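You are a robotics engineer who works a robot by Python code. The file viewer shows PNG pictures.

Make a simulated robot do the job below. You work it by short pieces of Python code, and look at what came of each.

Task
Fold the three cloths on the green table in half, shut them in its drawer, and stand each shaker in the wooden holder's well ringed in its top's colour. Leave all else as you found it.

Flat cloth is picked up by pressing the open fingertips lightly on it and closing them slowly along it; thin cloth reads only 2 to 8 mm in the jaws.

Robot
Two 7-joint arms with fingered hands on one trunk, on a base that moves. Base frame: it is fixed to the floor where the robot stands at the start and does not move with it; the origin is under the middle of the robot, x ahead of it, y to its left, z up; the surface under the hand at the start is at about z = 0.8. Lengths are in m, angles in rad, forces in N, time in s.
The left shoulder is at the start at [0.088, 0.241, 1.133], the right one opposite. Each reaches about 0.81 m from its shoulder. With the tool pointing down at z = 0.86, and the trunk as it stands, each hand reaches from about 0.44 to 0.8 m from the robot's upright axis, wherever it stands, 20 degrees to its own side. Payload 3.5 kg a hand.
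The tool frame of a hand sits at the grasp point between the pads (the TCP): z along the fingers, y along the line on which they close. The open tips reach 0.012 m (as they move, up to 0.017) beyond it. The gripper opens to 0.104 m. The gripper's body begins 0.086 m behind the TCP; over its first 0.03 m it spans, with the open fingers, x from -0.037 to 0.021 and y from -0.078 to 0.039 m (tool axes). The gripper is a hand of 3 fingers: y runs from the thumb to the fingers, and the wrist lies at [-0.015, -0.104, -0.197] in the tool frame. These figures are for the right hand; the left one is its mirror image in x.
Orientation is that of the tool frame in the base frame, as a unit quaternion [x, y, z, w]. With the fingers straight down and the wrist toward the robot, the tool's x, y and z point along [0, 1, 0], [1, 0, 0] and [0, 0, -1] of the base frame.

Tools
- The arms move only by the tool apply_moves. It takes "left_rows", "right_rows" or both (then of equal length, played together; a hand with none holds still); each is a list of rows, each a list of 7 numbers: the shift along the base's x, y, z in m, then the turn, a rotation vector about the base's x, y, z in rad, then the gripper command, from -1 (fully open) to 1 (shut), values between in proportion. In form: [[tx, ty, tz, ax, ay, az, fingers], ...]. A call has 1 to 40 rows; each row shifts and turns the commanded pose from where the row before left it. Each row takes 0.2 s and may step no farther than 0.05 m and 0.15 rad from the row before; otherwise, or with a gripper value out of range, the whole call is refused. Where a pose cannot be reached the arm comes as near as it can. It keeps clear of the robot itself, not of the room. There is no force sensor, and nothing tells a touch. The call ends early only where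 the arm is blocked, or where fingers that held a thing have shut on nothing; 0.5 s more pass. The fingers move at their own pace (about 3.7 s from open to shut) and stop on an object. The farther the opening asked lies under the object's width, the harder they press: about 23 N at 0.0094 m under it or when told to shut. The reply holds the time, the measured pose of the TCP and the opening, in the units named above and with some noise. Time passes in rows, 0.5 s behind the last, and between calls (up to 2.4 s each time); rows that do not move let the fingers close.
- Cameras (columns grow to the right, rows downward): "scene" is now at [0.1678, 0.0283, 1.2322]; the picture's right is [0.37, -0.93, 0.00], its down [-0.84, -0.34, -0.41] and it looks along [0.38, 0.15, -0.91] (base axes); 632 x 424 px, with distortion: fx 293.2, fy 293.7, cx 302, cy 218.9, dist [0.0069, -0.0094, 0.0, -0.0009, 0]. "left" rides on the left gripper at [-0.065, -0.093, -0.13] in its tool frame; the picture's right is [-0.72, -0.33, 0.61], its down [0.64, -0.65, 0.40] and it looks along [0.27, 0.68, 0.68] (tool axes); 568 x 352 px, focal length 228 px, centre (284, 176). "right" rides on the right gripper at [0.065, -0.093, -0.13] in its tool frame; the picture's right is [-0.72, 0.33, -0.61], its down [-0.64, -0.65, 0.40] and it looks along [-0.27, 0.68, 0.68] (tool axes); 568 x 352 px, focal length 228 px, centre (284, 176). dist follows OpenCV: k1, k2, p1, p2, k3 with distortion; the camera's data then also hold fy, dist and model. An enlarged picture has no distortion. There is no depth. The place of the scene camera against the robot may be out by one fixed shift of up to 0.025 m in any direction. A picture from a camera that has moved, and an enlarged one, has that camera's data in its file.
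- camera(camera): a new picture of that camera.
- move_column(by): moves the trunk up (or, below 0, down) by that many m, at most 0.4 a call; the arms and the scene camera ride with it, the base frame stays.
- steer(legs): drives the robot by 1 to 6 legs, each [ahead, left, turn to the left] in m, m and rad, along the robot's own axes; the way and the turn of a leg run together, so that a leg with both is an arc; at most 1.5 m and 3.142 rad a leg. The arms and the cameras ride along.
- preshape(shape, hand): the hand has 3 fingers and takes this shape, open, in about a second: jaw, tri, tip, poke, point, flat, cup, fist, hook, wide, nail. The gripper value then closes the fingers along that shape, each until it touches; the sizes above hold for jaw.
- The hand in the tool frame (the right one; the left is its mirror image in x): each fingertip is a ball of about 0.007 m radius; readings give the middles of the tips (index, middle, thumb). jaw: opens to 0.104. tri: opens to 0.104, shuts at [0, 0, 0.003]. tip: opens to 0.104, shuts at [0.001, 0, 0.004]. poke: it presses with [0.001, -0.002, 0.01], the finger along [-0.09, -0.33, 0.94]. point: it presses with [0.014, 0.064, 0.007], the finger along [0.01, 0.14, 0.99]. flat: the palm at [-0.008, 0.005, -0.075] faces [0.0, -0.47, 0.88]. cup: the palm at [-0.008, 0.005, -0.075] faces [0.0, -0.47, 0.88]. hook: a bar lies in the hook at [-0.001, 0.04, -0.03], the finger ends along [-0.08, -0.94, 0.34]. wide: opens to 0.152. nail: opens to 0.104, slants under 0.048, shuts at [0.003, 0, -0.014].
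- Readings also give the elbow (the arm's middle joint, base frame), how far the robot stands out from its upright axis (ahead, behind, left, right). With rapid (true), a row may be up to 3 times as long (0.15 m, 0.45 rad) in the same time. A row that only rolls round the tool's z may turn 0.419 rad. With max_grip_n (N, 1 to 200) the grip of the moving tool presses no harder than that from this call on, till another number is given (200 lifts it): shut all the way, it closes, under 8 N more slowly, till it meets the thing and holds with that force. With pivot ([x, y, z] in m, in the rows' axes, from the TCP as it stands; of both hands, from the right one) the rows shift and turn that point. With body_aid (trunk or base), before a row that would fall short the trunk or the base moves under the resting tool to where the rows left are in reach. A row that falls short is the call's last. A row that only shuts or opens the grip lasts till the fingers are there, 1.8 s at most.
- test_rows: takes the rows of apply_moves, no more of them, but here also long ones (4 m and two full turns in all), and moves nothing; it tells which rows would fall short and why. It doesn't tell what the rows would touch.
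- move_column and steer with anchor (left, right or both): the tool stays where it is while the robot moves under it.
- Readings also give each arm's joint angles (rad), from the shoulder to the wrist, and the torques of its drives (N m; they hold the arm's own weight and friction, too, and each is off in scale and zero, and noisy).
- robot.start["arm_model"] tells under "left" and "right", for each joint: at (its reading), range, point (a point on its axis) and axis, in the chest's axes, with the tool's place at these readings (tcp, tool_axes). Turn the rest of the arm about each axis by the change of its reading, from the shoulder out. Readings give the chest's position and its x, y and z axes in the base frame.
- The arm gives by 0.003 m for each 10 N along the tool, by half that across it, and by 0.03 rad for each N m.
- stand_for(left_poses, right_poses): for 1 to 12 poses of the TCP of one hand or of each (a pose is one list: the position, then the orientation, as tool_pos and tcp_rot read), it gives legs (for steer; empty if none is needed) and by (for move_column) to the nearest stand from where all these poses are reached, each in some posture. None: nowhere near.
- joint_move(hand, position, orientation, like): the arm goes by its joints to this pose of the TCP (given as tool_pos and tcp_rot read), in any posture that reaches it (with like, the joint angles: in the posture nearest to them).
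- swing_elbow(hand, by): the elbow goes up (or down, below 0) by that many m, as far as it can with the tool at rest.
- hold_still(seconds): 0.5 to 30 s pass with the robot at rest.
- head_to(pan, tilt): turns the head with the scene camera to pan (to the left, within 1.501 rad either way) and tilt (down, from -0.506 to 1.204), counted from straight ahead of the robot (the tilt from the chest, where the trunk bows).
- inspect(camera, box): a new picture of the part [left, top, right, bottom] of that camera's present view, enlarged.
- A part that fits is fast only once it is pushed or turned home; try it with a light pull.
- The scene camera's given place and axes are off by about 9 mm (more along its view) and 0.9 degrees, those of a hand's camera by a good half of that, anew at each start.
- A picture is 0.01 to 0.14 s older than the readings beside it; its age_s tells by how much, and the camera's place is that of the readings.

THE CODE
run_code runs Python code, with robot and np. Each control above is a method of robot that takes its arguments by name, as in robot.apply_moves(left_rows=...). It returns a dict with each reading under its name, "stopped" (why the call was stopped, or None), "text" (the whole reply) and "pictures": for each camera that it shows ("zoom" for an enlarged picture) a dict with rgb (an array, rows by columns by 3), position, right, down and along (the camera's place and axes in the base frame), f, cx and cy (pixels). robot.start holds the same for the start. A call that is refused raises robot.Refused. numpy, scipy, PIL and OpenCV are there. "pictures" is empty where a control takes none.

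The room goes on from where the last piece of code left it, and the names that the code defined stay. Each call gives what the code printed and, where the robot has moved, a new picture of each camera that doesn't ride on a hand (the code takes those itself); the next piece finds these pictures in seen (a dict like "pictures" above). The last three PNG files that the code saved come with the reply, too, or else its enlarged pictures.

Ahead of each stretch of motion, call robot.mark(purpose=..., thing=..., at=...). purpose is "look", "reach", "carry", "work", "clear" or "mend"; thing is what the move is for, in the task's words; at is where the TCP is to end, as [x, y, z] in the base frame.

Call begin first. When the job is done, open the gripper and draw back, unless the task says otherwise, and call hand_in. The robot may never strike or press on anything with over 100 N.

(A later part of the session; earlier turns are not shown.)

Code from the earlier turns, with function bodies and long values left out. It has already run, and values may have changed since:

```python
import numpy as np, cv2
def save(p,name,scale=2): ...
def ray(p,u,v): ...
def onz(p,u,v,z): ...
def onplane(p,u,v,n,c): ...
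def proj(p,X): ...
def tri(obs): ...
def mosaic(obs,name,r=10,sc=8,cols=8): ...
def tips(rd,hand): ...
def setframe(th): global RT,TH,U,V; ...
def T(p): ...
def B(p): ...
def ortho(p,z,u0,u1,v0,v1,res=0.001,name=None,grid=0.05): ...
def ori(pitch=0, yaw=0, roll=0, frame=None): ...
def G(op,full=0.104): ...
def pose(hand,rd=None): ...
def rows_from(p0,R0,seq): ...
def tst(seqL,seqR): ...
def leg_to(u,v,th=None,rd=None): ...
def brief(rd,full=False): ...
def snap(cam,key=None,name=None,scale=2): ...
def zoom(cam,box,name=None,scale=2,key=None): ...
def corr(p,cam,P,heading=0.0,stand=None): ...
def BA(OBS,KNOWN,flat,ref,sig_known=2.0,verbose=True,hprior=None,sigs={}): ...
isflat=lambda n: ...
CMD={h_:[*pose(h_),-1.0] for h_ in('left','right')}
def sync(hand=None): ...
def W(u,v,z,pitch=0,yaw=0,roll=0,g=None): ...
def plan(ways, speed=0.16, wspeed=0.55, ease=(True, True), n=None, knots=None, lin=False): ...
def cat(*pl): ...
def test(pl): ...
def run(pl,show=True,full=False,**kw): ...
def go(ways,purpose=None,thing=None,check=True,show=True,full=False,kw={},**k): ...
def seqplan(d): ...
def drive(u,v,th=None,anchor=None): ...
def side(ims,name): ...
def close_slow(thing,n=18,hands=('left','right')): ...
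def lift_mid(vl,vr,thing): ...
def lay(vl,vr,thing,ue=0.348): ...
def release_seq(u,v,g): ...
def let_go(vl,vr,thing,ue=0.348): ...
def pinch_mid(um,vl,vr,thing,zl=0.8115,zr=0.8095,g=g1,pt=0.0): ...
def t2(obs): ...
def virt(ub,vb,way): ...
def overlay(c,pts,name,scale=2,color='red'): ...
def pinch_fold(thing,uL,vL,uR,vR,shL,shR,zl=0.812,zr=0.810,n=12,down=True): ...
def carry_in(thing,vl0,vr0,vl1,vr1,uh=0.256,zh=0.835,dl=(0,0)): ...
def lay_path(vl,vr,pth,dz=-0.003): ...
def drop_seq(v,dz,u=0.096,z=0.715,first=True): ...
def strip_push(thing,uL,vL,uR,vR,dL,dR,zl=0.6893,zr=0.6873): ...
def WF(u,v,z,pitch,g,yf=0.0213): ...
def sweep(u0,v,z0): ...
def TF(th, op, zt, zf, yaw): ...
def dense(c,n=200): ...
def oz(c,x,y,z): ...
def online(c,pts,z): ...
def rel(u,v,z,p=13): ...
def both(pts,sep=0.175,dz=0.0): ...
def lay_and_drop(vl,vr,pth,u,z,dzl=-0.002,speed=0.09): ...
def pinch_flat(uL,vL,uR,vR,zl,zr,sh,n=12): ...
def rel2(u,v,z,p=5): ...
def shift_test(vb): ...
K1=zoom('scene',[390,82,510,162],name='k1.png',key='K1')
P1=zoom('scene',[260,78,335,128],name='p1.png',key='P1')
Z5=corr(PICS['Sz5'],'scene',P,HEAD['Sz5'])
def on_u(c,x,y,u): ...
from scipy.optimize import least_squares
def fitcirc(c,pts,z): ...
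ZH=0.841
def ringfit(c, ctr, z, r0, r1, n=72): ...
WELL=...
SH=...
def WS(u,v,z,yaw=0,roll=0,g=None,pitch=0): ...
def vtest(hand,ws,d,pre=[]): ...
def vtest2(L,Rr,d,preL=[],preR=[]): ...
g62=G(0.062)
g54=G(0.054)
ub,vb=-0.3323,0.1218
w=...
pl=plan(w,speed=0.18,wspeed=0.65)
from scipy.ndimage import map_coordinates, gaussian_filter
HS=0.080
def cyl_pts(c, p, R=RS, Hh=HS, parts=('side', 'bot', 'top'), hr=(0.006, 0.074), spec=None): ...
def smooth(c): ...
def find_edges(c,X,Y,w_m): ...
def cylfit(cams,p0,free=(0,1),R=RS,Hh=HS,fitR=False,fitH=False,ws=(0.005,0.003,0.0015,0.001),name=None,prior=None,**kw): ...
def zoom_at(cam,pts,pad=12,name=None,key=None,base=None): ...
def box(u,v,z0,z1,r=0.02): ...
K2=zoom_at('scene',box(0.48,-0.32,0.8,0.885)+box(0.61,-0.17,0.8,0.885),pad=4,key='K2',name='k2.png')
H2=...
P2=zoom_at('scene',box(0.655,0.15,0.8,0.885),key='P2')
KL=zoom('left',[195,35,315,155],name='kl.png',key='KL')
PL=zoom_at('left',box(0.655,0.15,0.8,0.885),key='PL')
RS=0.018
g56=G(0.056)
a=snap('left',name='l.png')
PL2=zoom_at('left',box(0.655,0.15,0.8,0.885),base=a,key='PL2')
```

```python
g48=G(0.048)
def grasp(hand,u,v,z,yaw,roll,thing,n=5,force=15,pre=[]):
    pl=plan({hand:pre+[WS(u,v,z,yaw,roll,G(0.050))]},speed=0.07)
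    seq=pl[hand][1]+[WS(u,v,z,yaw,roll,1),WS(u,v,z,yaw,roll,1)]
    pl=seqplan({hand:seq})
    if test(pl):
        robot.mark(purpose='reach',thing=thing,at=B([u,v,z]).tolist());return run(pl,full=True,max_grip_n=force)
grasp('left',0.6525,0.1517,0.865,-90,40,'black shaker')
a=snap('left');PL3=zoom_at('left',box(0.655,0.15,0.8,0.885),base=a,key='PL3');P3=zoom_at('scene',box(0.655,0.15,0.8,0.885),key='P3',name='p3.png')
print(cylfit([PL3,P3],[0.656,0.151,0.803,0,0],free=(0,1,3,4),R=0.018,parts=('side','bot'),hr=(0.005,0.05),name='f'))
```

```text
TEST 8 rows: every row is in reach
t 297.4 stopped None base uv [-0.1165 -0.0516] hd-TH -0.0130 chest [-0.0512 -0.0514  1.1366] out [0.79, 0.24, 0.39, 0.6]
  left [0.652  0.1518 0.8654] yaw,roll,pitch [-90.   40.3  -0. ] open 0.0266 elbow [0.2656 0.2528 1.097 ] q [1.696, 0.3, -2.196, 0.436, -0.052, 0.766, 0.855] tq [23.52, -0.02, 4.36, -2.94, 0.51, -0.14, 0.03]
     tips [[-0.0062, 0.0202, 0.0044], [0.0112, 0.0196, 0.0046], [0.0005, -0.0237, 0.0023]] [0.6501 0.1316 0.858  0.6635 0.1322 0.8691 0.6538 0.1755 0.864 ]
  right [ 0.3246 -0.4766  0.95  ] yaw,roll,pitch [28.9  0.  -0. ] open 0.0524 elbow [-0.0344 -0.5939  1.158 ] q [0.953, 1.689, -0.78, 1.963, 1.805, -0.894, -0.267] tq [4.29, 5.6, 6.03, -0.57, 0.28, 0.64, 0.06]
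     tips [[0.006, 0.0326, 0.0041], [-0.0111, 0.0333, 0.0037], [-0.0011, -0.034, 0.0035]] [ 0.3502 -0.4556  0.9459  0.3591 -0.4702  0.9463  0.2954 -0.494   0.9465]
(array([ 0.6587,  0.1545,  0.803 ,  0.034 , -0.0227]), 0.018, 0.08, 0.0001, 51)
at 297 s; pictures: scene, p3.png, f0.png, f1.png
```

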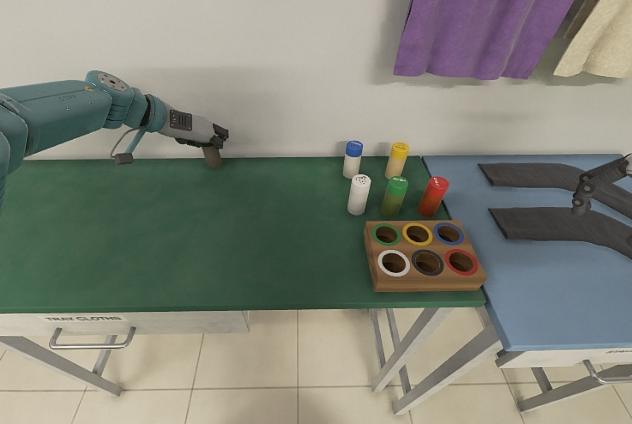

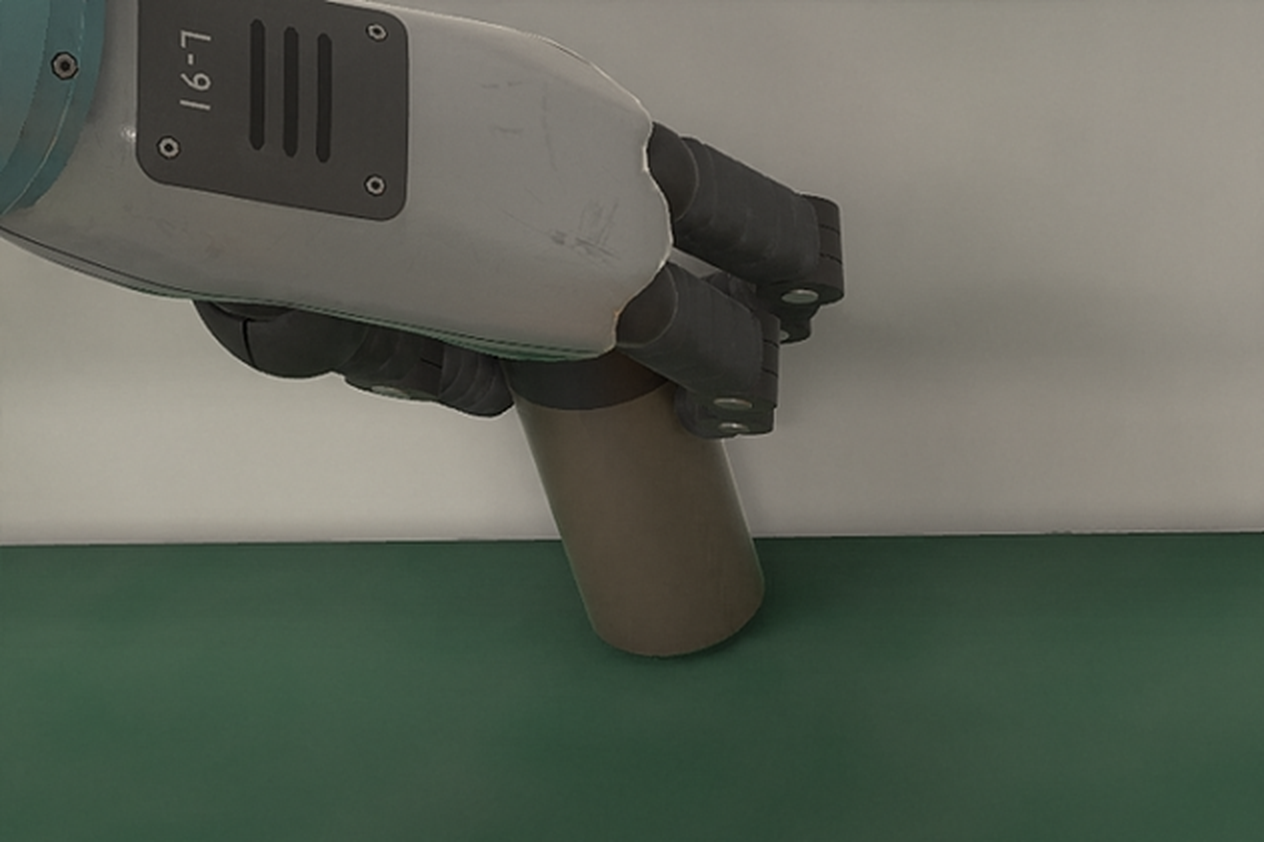

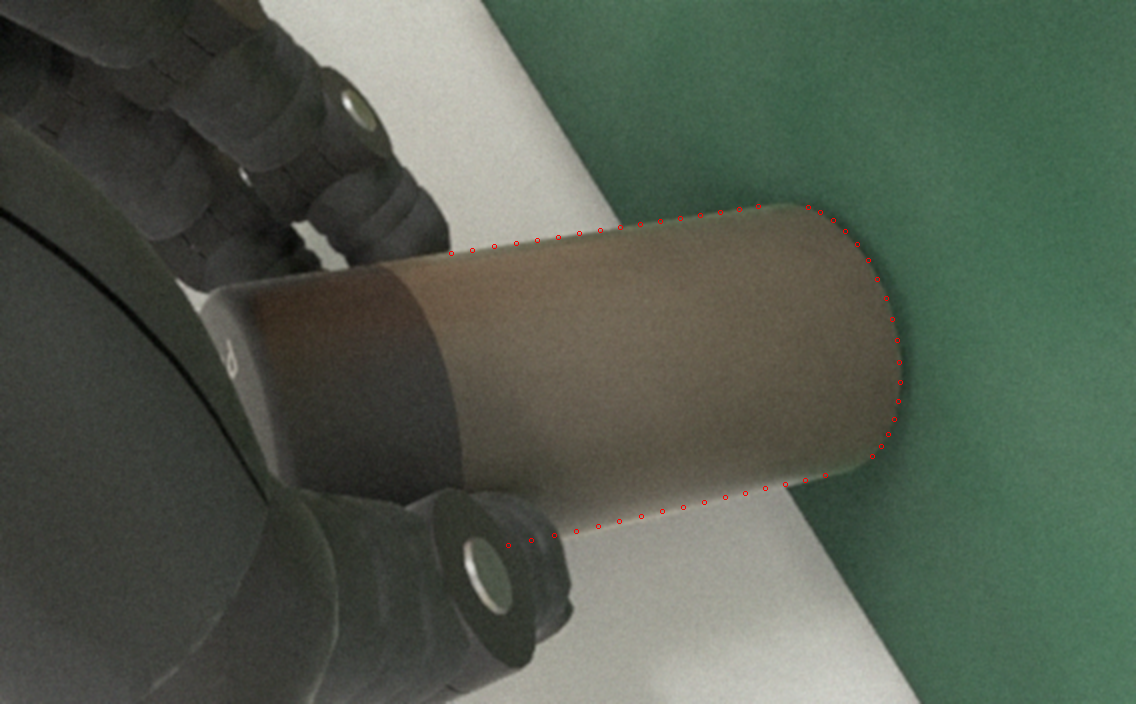

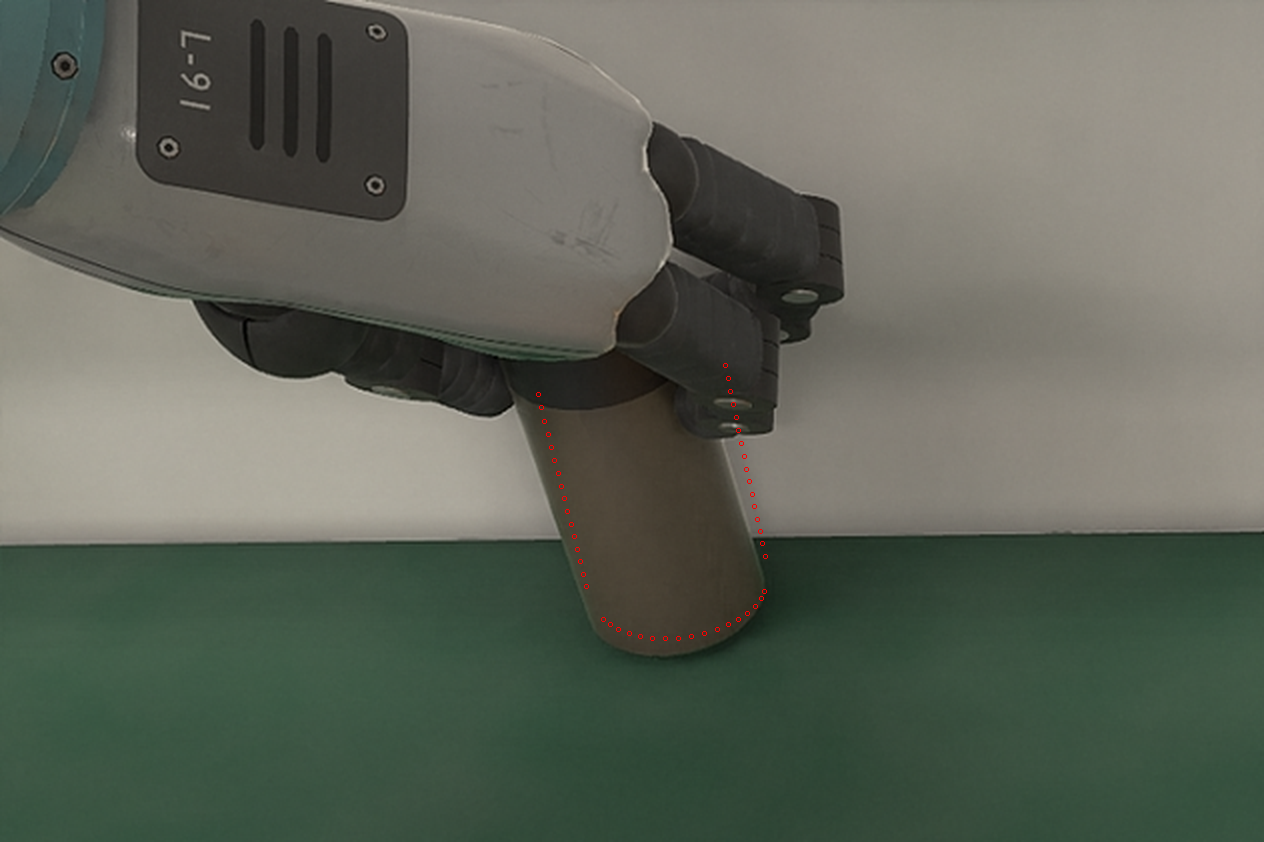

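```python
kw_=dict(R=0.018,parts=('side','bot'),hr=(0.005,0.045))
print(cylfit([P3],[0.653,0.154,0.803,0,0.05],free=(0,1,4),**kw_))
print(cylfit([P2],[0.655,0.151,0.803,0,0.0],free=(0,1,4),**kw_))
print(cylfit([PL2],[0.655,0.151,0.803,0,0.0],free=(0,1,4),**kw_))
f=cylfit([PL3,P3],[0.655,0.155,0.803,0,0.06],free=(0,1,2,3,4),name='f',**kw_);print(f)
```

```text
(array([0.654 , 0.1542, 0.803 , 0.    , 0.0269]), 0.018, 0.08, 7e-05, 40)
(array([0.6525, 0.1491, 0.803 , 0.    , 0.0258]), 0.018, 0.08, 0.00012, 44)
(array([ 0.6578,  0.1497,  0.803 ,  0.    , -0.0055]), 0.018, 0.08, 0.00012, 49)
(array([ 0.6573,  0.1554,  0.8006, -0.0151,  0.0213]), 0.018, 0.08, 9e-05, 74)
at 297 s; pictures: f0.png, f1.png
```

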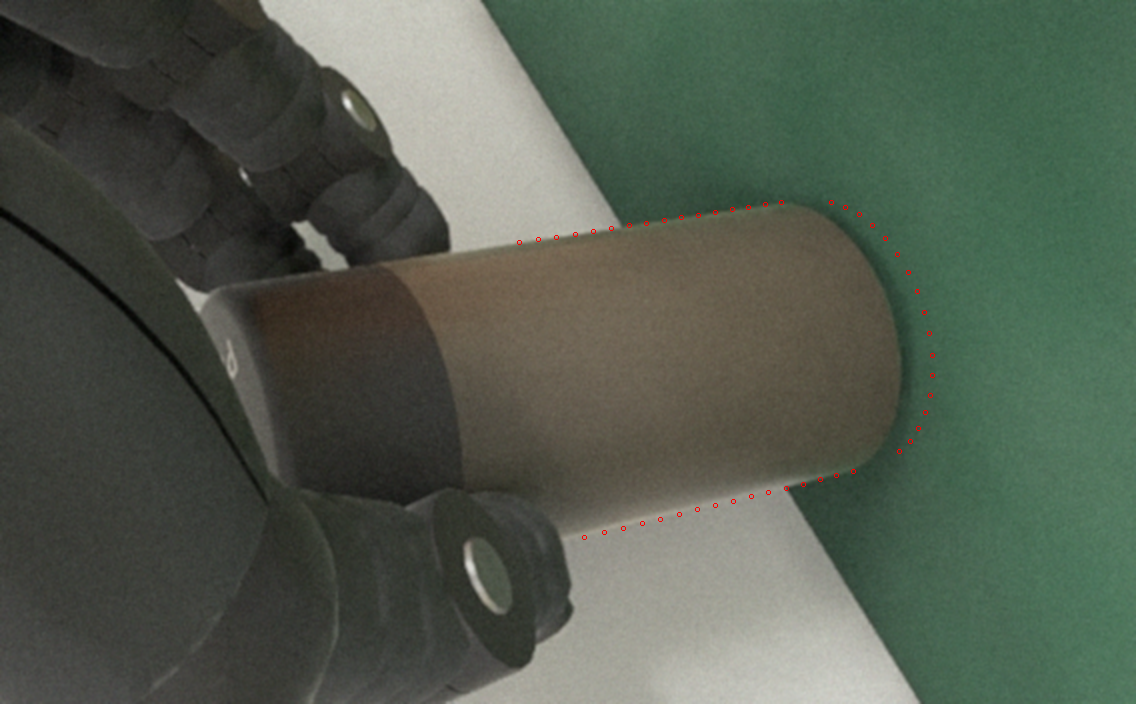

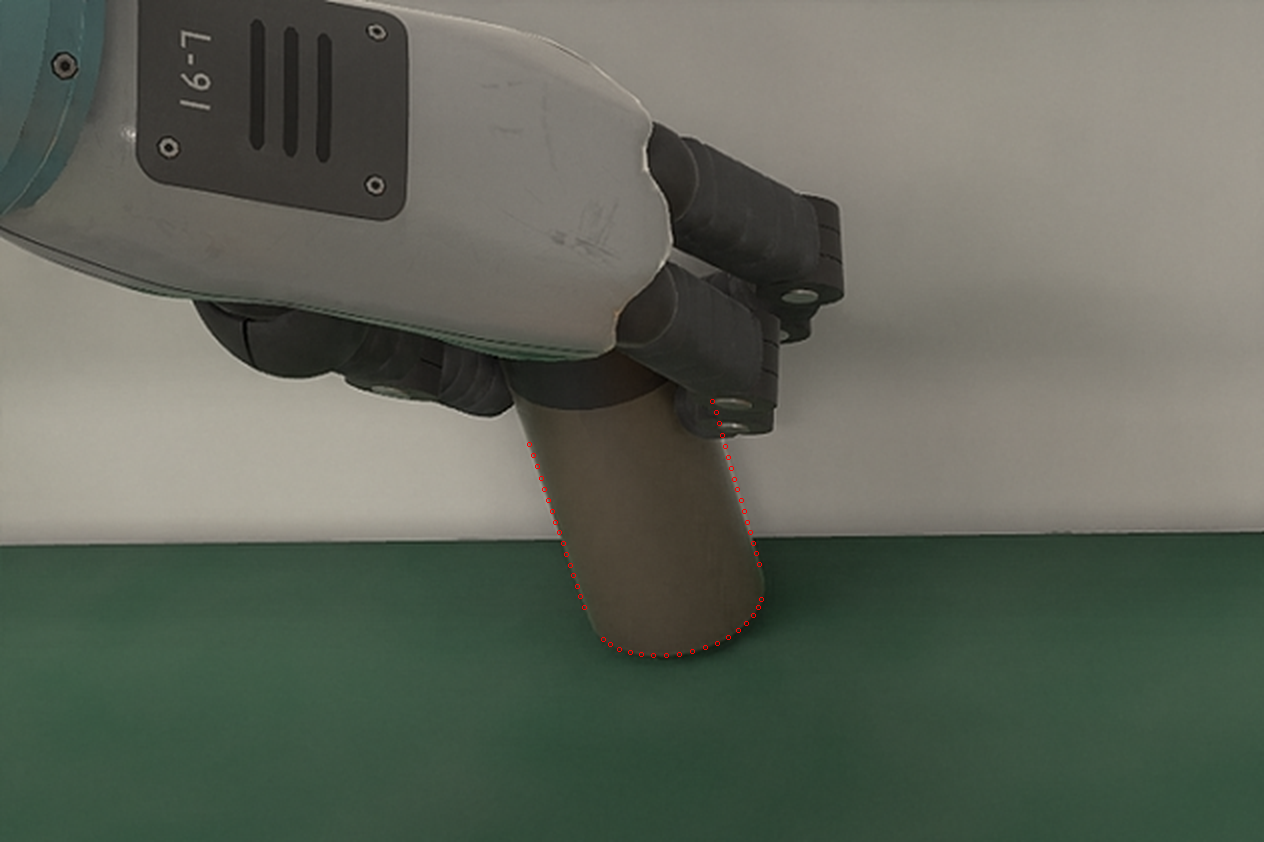

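```python
w=dict(left=[WS(0.645,0.151,0.888,-90,40),WS(0.60,0.135,0.915,-90,40),WS(0.50,0.075,0.928,-90,40),WS(0.39,-0.06,0.932,-90,40),WS(0.340,-0.19,0.928,-90,40),WS(0.3325,-0.255,0.920,-90,40),WS(0.3322,-0.2667,0.914,-90,40)])
go(w,'carry','black shaker',speed=0.17,full=True)
a=snap('left',name='l.png');bx=box(0.337,-0.263,0.84,0.90,0.028)
ZA=zoom_at('left',bx,pad=4,base=a,name='za.png');ZB=zoom_at('scene',bx,pad=4,name='zb.png')
```

```text
TEST 20 rows: every row is in reach
t 302.3 stopped None base uv [-0.1165 -0.0516] hd-TH -0.0130 chest [-0.0508 -0.0514  1.1355] out [0.52, 0.24, 0.3, 0.6]
  left [ 0.3319 -0.2667  0.9141] yaw,roll,pitch [-89.9  40.1  -0.2] open 0.0277 elbow [0.2553 0.0938 1.179 ] q [1.962, -0.218, -1.916, 1.67, 0.709, -0.864, 0.607] tq [15.83, 1.84, 9.38, -1.26, -0.62, 0.09, 0.03]
     tips [[-0.0071, 0.0186, 0.0034], [0.0113, 0.0195, 0.004], [0.0002, -0.0248, 0.0028]] [ 0.3288 -0.2853  0.9069  0.3432 -0.2862  0.9183  0.3338 -0.2419  0.9121]
  right [ 0.3246 -0.4766  0.9501] yaw,roll,pitch [28.9  0.  -0. ] open 0.0524 elbow [-0.0344 -0.5939  1.158 ] q [0.955, 1.693, -0.778, 1.965, 1.806, -0.895, -0.267] tq [4.27, 5.37, 6.05, -0.45, 0.27, 0.64, 0.05]
     tips [[0.006, 0.0326, 0.0041], [-0.0111, 0.0333, 0.0037], [-0.0011, -0.034, 0.0035]] [ 0.3502 -0.4556  0.946   0.3591 -0.4702  0.9464  0.2954 -0.494   0.9466]
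at 302 s; pictures: scene, l.png, za.png, zb.png
```

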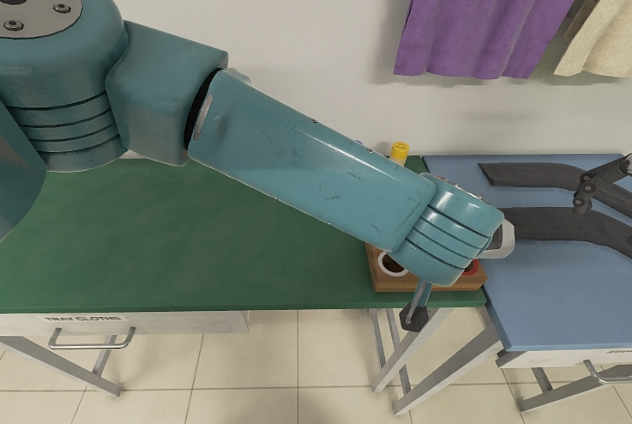

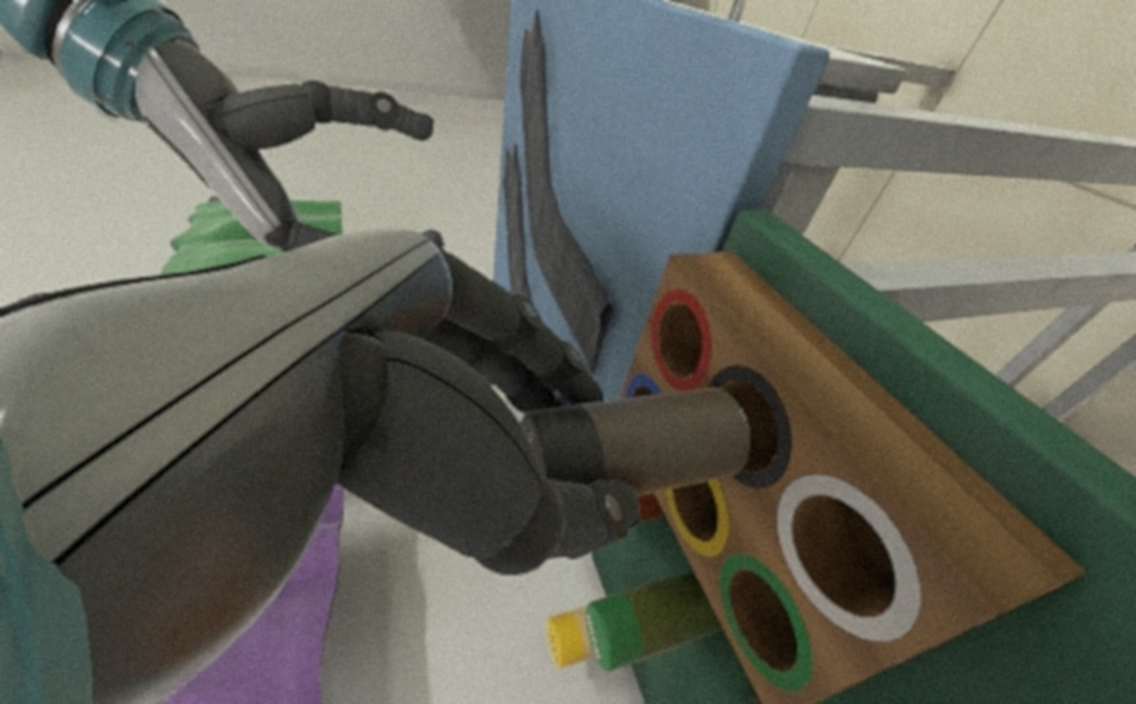

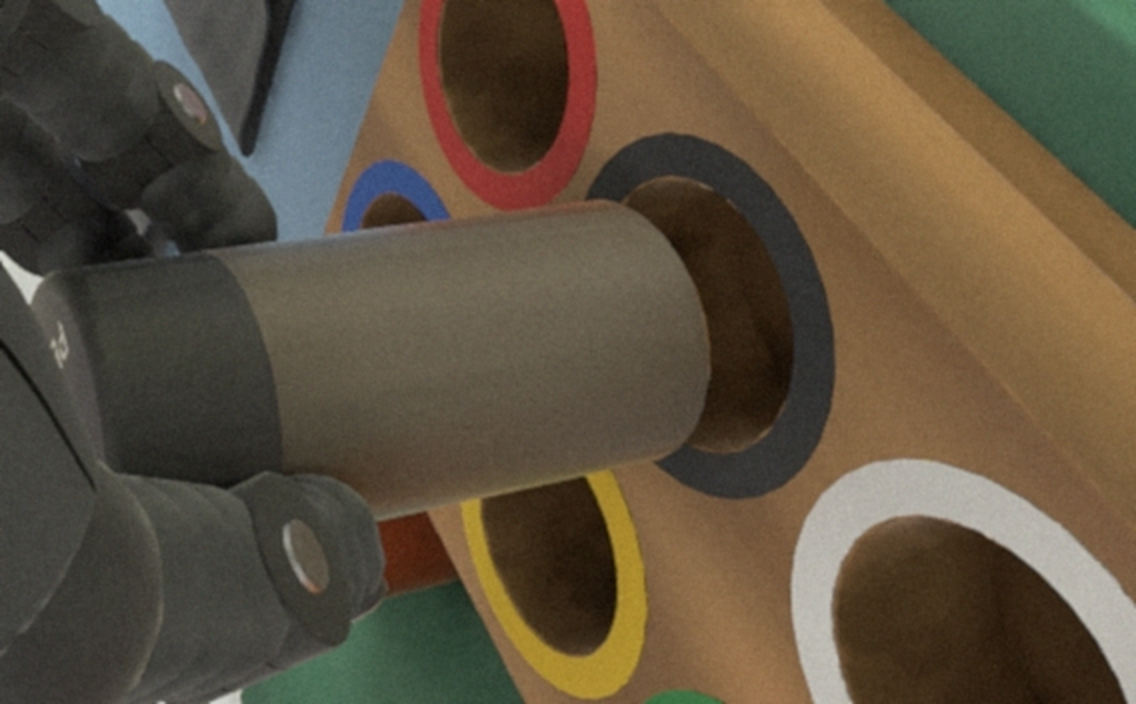

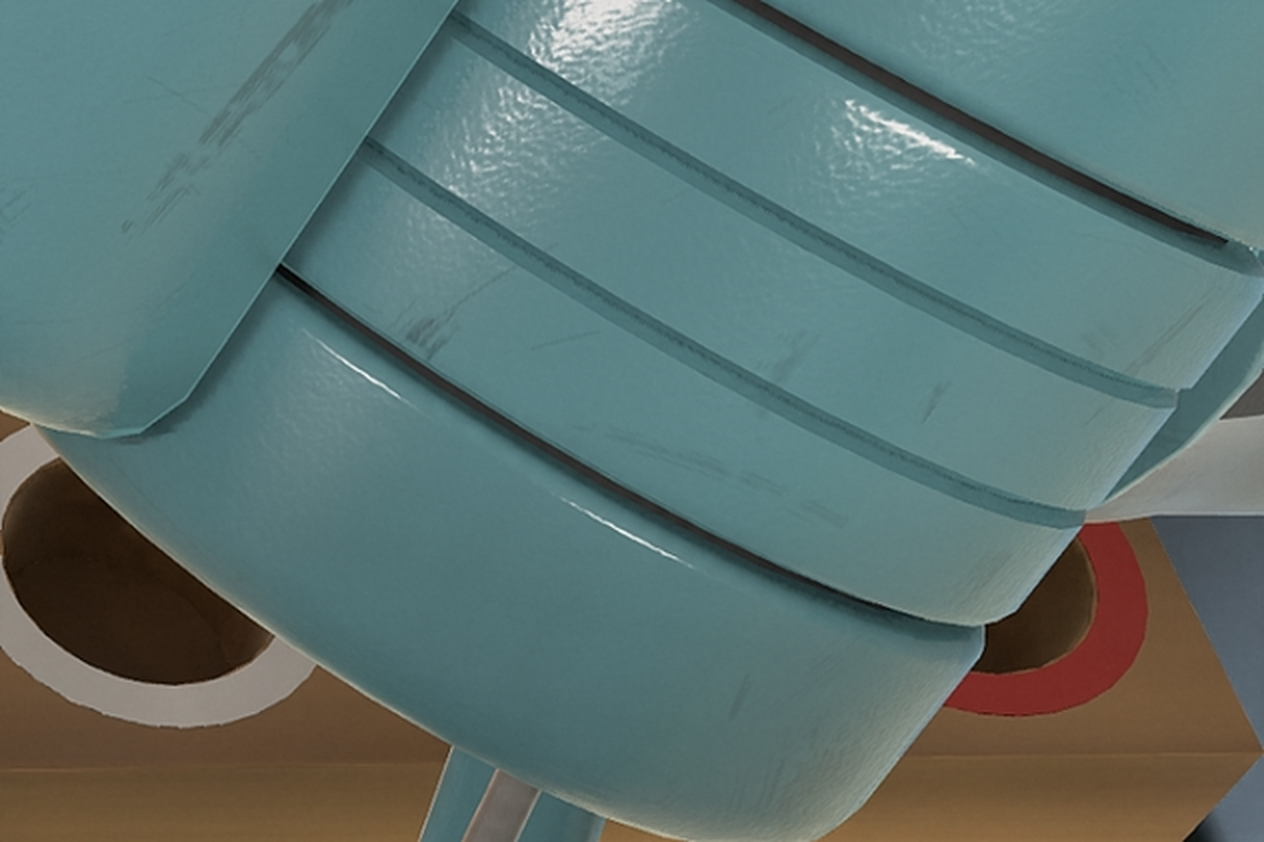

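```python
WELL={'green':(0.3967,-0.2072),'yellow':(0.3969,-0.2631),'blue':(0.3971,-0.3189),'white':(0.3367,-0.2073),'black':(0.3369,-0.2631),'red':(0.3371,-0.3189)}
def ring_pts(d,names,r=0.026,n=36):
    an=np.linspace(0,2*np.pi,n,endpoint=False);X=[];Y=[]
    for k in names:
        c0=np.array([*WELL[k],ZH])+d
        X.append(c0+r*np.c_[np.cos(an),np.sin(an),0*an]);Y.append(c0+r*np.c_[np.cos(an+.02),np.sin(an+.02),0*an])
    return np.vstack(X),np.vstack(Y)
def holderfit(cams,names,d0=(0,0,0),free=(0,1,2),ws=(0.003,0.002,0.001,0.0008),name=None):
    d=np.array(d0,float);free=list(free)
    for w_m in ws:
        obs=[find_edges(c,*ring_pts(d,names),w_m) for c in cams]
        def res(x):
            q=d.copy();q[free]=x;X,_=ring_pts(q,names)
            return np.concatenate([(((proj(c,B(X))-E)*n).sum(1)*mpp)[ok] for c,(E,n,mpp,ok) in zip(cams,obs)])
        r=least_squares(res,d[free],loss='cauchy',f_scale=max(0.0002,w_m/4),x_scale=0.001);d[free]=r.x
    if name: overlay(cams[0],B(ring_pts(d,names)[0]),name)
    return d.round(4),round(float(np.median(abs(r.fun))),5),len(r.fun)
ZW=zoom_at('left',box(0.337,-0.207,0.84,0.84,0.028)+box(0.337,-0.319,0.84,0.84,0.028)+box(0.397,-0.207,0.84,0.84,0.02),pad=2,base=a)
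d=holderfit([ZW,ZA],['white','black','red','green','yellow'],name='hf.png');print(d)
print(holderfit([ZA],['black'],d0=d[0],free=(0,1)))
for fr in [(0,1),(0,1,2)]:
    print(cylfit([ZA],[0.337,-0.262,ZH+d[0][2]+0.009,0,0],free=fr,name='f',**kw_))
print(cylfit([ZA],[0.337,-0.262,ZH+d[0][2]+0.009,0,0],free=(0,1,4),**kw_))
b=snap('right',name='r.png')
```

```text
(array([0.0007, 0.0006, 0.0005]), 0.00011, 238)
(array([0.0006, 0.0006, 0.0005]), 0.00011, 27)
(array([ 0.3396, -0.2639,  0.8505,  0.    ,  0.    ]), 0.018, 0.08, 0.0002, 49)
(array([ 0.3369, -0.2621,  0.8533,  0.    ,  0.    ]), 0.018, 0.08, 0.00013, 48)
(array([ 0.3396, -0.2638,  0.8505,  0.    , -0.0012]), 0.018, 0.08, 0.0002, 48)
at 302 s; pictures: hf.png, f0.png, r.png
```

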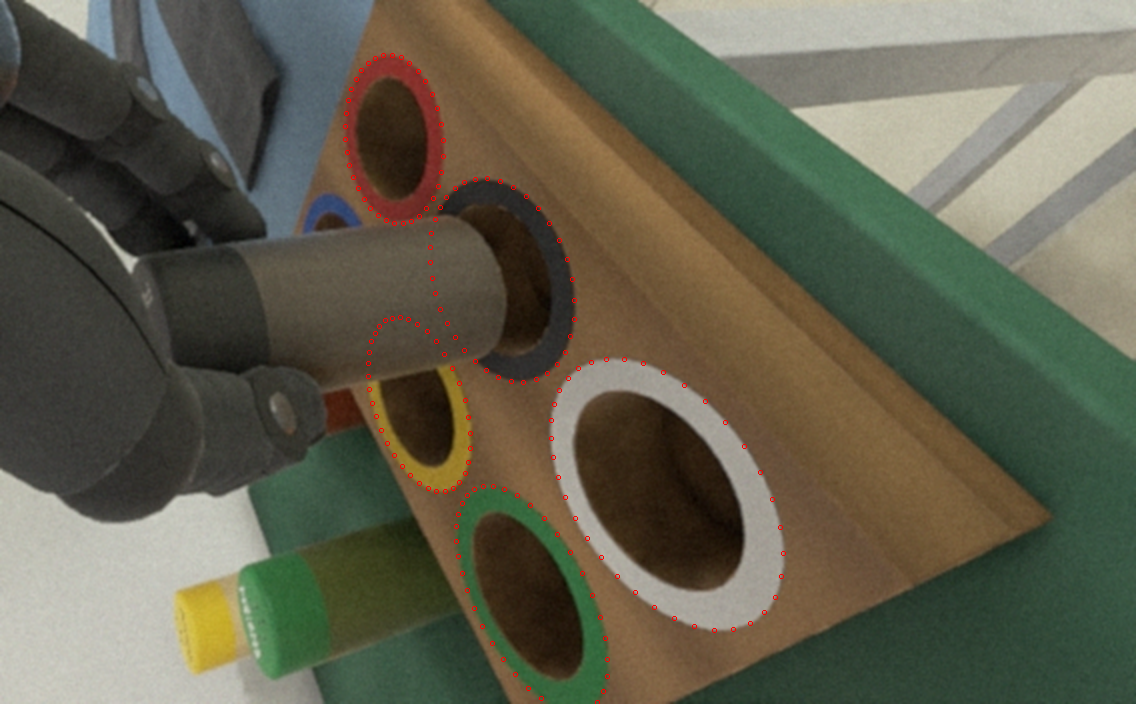

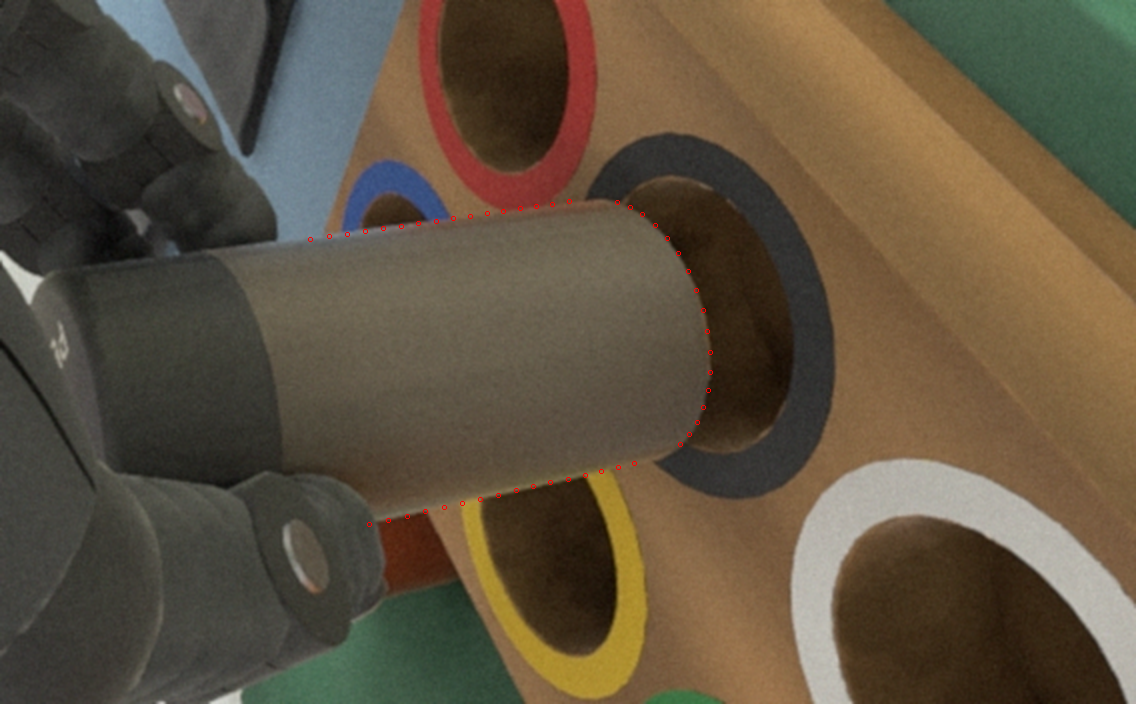

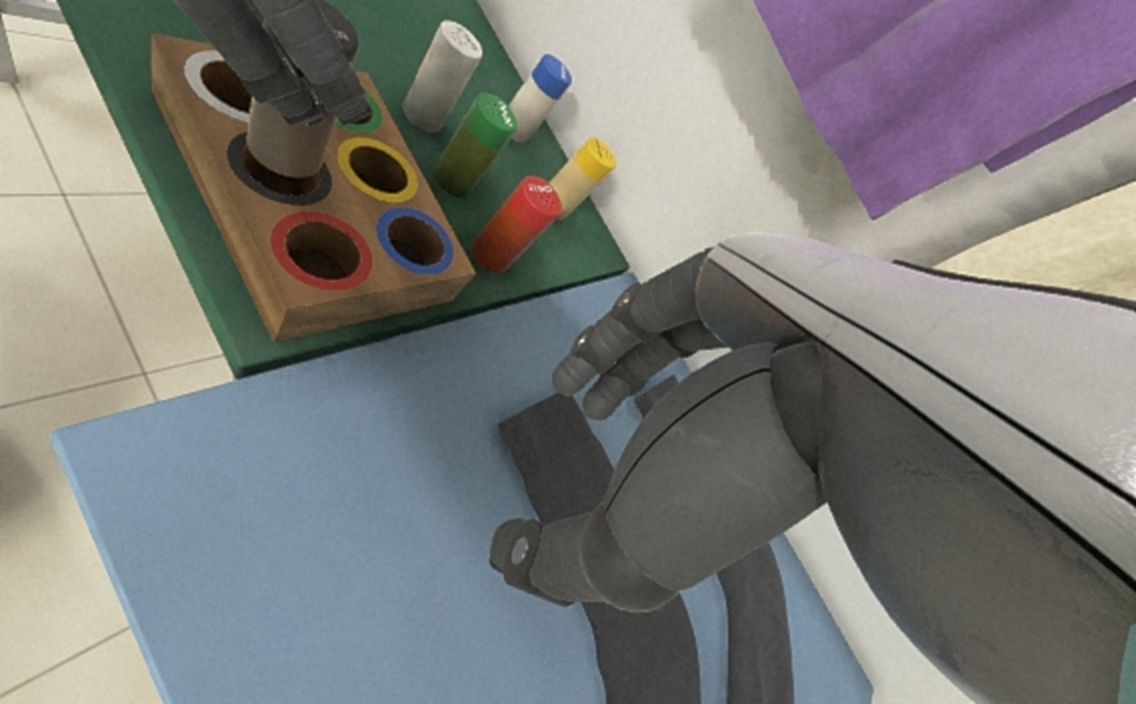

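```python
def aligned(c,d):
    q=dict(c);q['position']=B(T(c['position'])-np.array(d));return q
RB=zoom_at('right',bx,pad=4,base=b);RW=zoom('right',[70,10,250,175])
dR=holderfit([RW,RB],['white','black','red','blue','yellow']);print(dR)
dR2=holderfit([RB],['black'],d0=dR[0],free=(0,1));print(dR2)
cA=aligned(ZA,[0.0006,0.0006,0.0005]);cB=aligned(RB,dR2[0])
for fr in [(0,1,2),(0,1,2,3,4)]:
    print(cylfit([cA,(cB,dict(hr=(0.004,0.035)))],[0.337,-0.263,0.852,0,0],free=fr,name='f',**kw_))
print(WELL['black'])
# shakers from the right camera
RK=zoom('right',[195,5,315,140],key='RK');cK=aligned(RK,dR[0])
for k in ('white','green','red','blue','yellow'):
    print(k,cylfit([K2,cK],[SH[k][0]+0.002,SH[k][1]-0.002,0.803,0,0],free=(0,1,2),R=0.018,Hh=0.0805))
```

```text
(array([-0.0029, -0.0031,  0.0004]), 0.00014, 237)
(array([-0.0029, -0.0032,  0.0004]), 6e-05, 26)
(array([ 0.336 , -0.2624,  0.8532,  0.    ,  0.    ]), 0.018, 0.08, 0.00015, 92)
(array([ 0.3366, -0.2626,  0.8532, -0.029 ,  0.0082]), 0.018, 0.08, 0.00012, 93)
(0.3369, -0.2631)
white (array([ 0.4957, -0.1712,  0.8021,  0.    ,  0.    ]), 0.018, 0.0805, 0.00012, 132)
green (array([ 0.4897, -0.2409,  0.8022,  0.    ,  0.    ]), 0.018, 0.0805, 0.00011, 121)
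red (array([ 0.4877, -0.3173,  0.8019,  0.    ,  0.    ]), 0.018, 0.0805, 0.00016, 131)
blue (array([ 0.6108, -0.1735,  0.802 ,  0.    ,  0.    ]), 0.018, 0.0805, 0.00018, 115)
yellow (array([ 0.6031, -0.2717,  0.802 ,  0.    ,  0.    ]), 0.018, 0.0805, 0.00022, 113)
at 302 s; pictures: f0.png, f1.png
```

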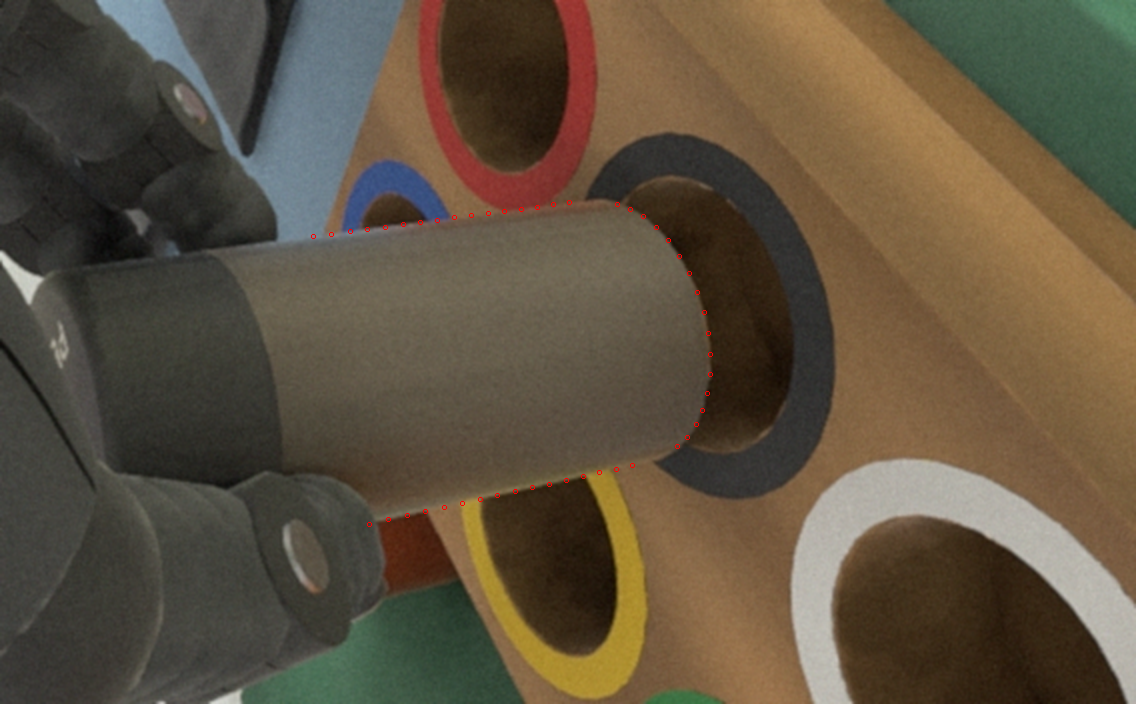

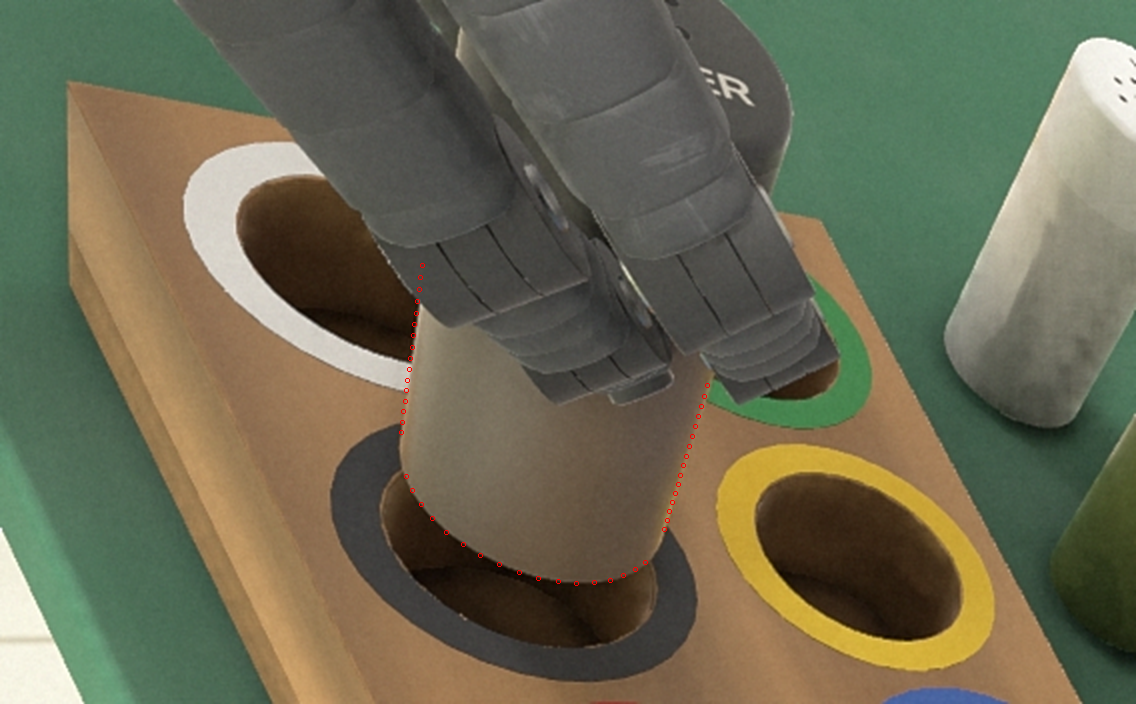

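```python
def lower(hand,du,dv,z1,steps=(0.1,0.22,0.34,0.48,0.66,0.84,0.96,1.0)):
    p0=T(CMD[hand][0]);R_=CMD[hand][1]
    seq=[(B([p0[0]+du,p0[1]+dv,p0[2]+(z1-p0[2])*s_]),R_,1) for s_ in steps]
    return run(seqplan({hand:seq}),full=True)
lower('left',0.0006,-0.0006,0.8752)
a=snap('left');ZA=zoom_at('left',bx,pad=4,base=a,name='za.png');RB=zoom_at('right',bx,pad=4,name='rb.png')
dR2=holderfit([RB],['black','red','yellow'],d0=dR[0],free=(0,1));print(dR2)
```

```text
t 304.4 stopped None base uv [-0.1164 -0.0516] hd-TH -0.0130 chest [-0.051  -0.0514  1.1363] out [0.52, 0.24, 0.3, 0.6]
  left [ 0.332  -0.2681  0.8749] yaw,roll,pitch [-90.   40.1  -0.1] open 0.0274 elbow [0.2606 0.1054 1.096 ] q [1.658, -0.175, -1.799, 1.627, 0.546, -0.979, 0.405] tq [15.94, -0.88, 9.06, 0.77, -0.29, 0.21, 0.1]
     tips [[-0.0071, 0.0186, 0.0034], [0.0113, 0.0195, 0.004], [-0.0014, -0.0255, 0.0034]] [ 0.3288 -0.2867  0.8677  0.3433 -0.2876  0.8791  0.3331 -0.2426  0.8714]
  right [ 0.3247 -0.4766  0.9499] yaw,roll,pitch [28.9  0.  -0. ] open 0.0524 elbow [-0.0344 -0.5939  1.158 ] q [0.953, 1.691, -0.78, 1.963, 1.805, -0.894, -0.267] tq [4.41, 5.61, 6.27, -0.48, 0.27, 0.59, 0.06]
     tips [[0.006, 0.0326, 0.0041], [-0.0111, 0.0333, 0.0037], [-0.0011, -0.034, 0.0035]] [ 0.3503 -0.4556  0.9458  0.3592 -0.4702  0.9462  0.2954 -0.494   0.9464]
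(array([-0.0029, -0.0031,  0.0004]), 9e-05, 58)
at 304 s; pictures: scene, za.png, rb.png
```

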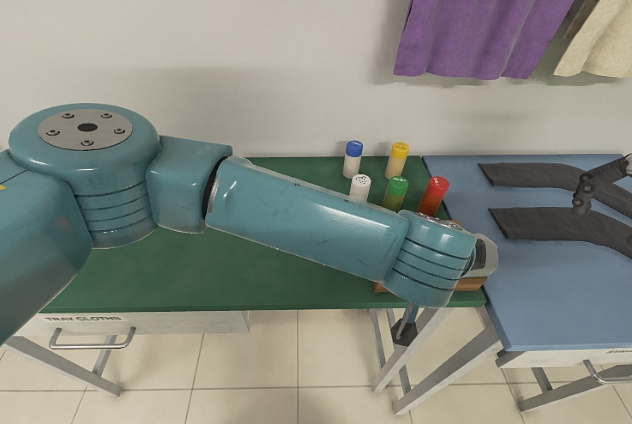

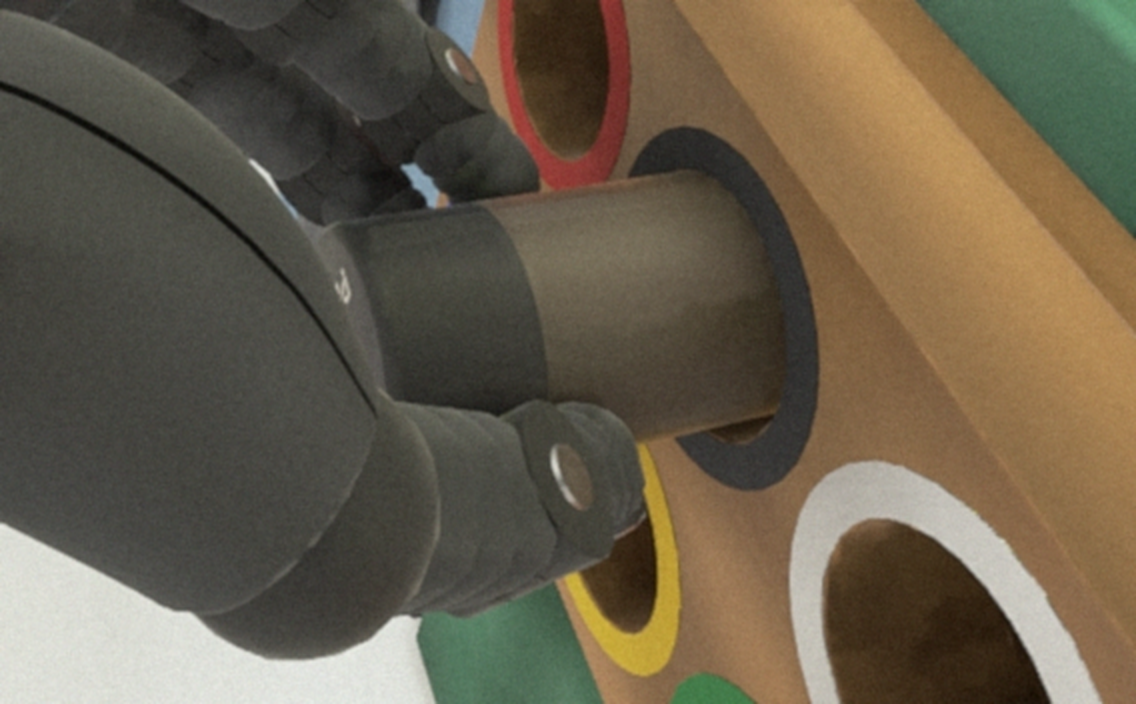

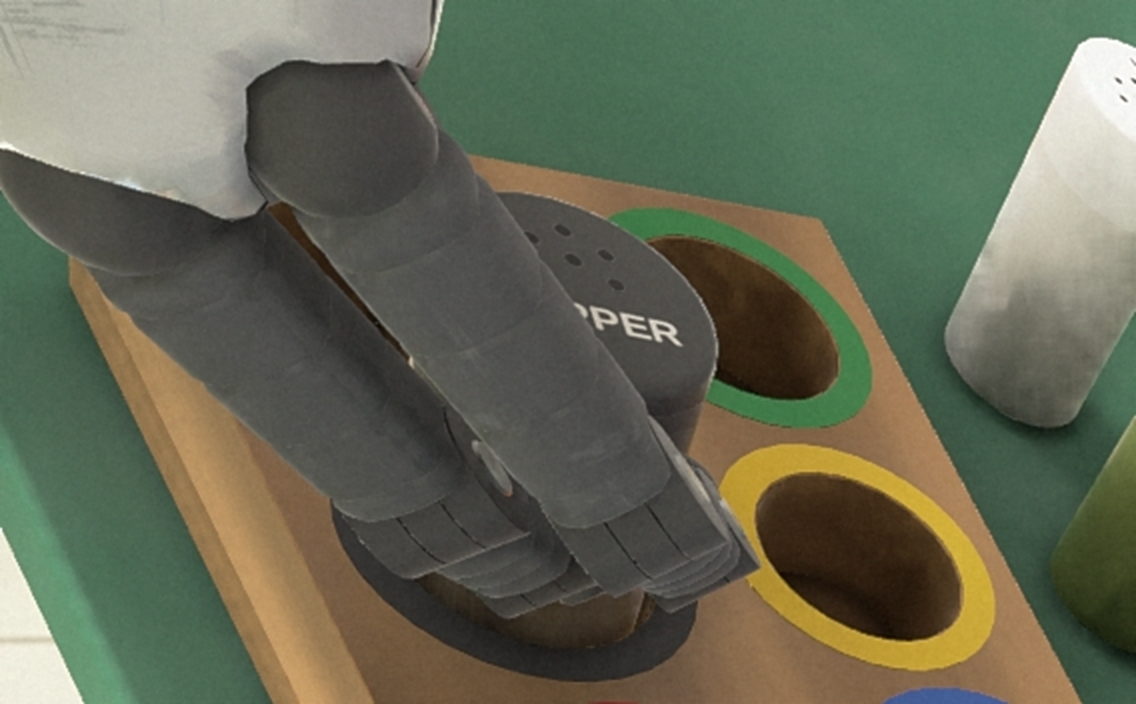

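```python
SH={'white':(0.4957,-0.1712),'green':(0.4897,-0.2409),'red':(0.4877,-0.3173),'blue':(0.6108,-0.1735),'yellow':(0.6031,-0.2717)}
def tcp_for(c,yaw,ox=-0.0025,oy=-0.002):
    y_=np.array([np.cos(np.radians(yaw)),np.sin(np.radians(yaw))]);x_=np.array([-y_[1],y_[0]])
    return np.array(c)-ox*x_-oy*y_
def sub(hand,start,ways,**k):
    old=CMD[hand];CMD[hand]=list(start)
    try: return plan({hand:ways},**k)[hand][1]
    finally: CMD[hand]=old
g52=G(0.052)
p=T(CMD['left'][0])
L0=[WS(*p,-90,40,g52),WS(p[0],p[1],p[2]+0.001,-90,40,g52)]
L1=sub('left',L0[-1],[WS(p[0]-0.012,p[1]+0.001,0.902,-90,40,g52),WS(0.308,-0.24,0.928,-90,40,g52),WS(0.305,-0.12,0.938,-90,40,g52),WS(0.31,0.05,0.935,-90,40,g52)],speed=0.17)
tr=tcp_for(SH['red'],45)
R1=sub('right',CMD['right'],[WS(0.42,-0.39,0.945,39,0,g56),WS(tr[0]-0.005,tr[1]-0.004,0.922,44,0,g56),WS(*tr,0.903,45,0,g56)],speed=0.16)
Ls=L0+L1;Rs=[tuple(CMD['right'])]*7+R1
n=max(len(Ls),len(Rs));Ls+=[Ls[-1]]*(n-len(Ls));Rs+=[Rs[-1]]*(n-len(Rs))
pl=seqplan({'left':Ls,'right':Rs})
if test(pl):
    robot.mark(purpose='clear',thing='black shaker',at=Ls[-1][0].tolist());run(pl,full=True)
    b=snap('right',name='r.png');a=snap('left',name='l.png')
    RB=zoom_at('right',box(*SH['red'],0.8,0.885),pad=4,base=b)
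    print(cylfit([RB],[*SH['red'],0.802,0,0],free=(0,1),R=0.018,Hh=0.0805),cylfit([RB],[*SH['red'],0.802,0,0],free=(0,1,2),R=0.018,Hh=0.0805,name='f'))
```

```text
TEST 17 rows: left hand would fall short: row 14 (row 14: joint 4 at its end (1 is at the shoulder); short by 0.023 m and 0.0 rad; the last pose is in reach with the trunk moved by 0.05 m; with body_aid the robot looks for a place from which the rows are in reach)
left fingertips at the last pose, as now bent (base frame): [[0.298, -0.08, 0.927], [0.31, -0.086, 0.939], [0.317, -0.041, 0.932]]
right fingertips at the last pose, as now bent (base frame): [[0.371, -0.448, 0.899], [0.379, -0.463, 0.899], [0.313, -0.482, 0.9]]
at 304 s; pictures: scene
```

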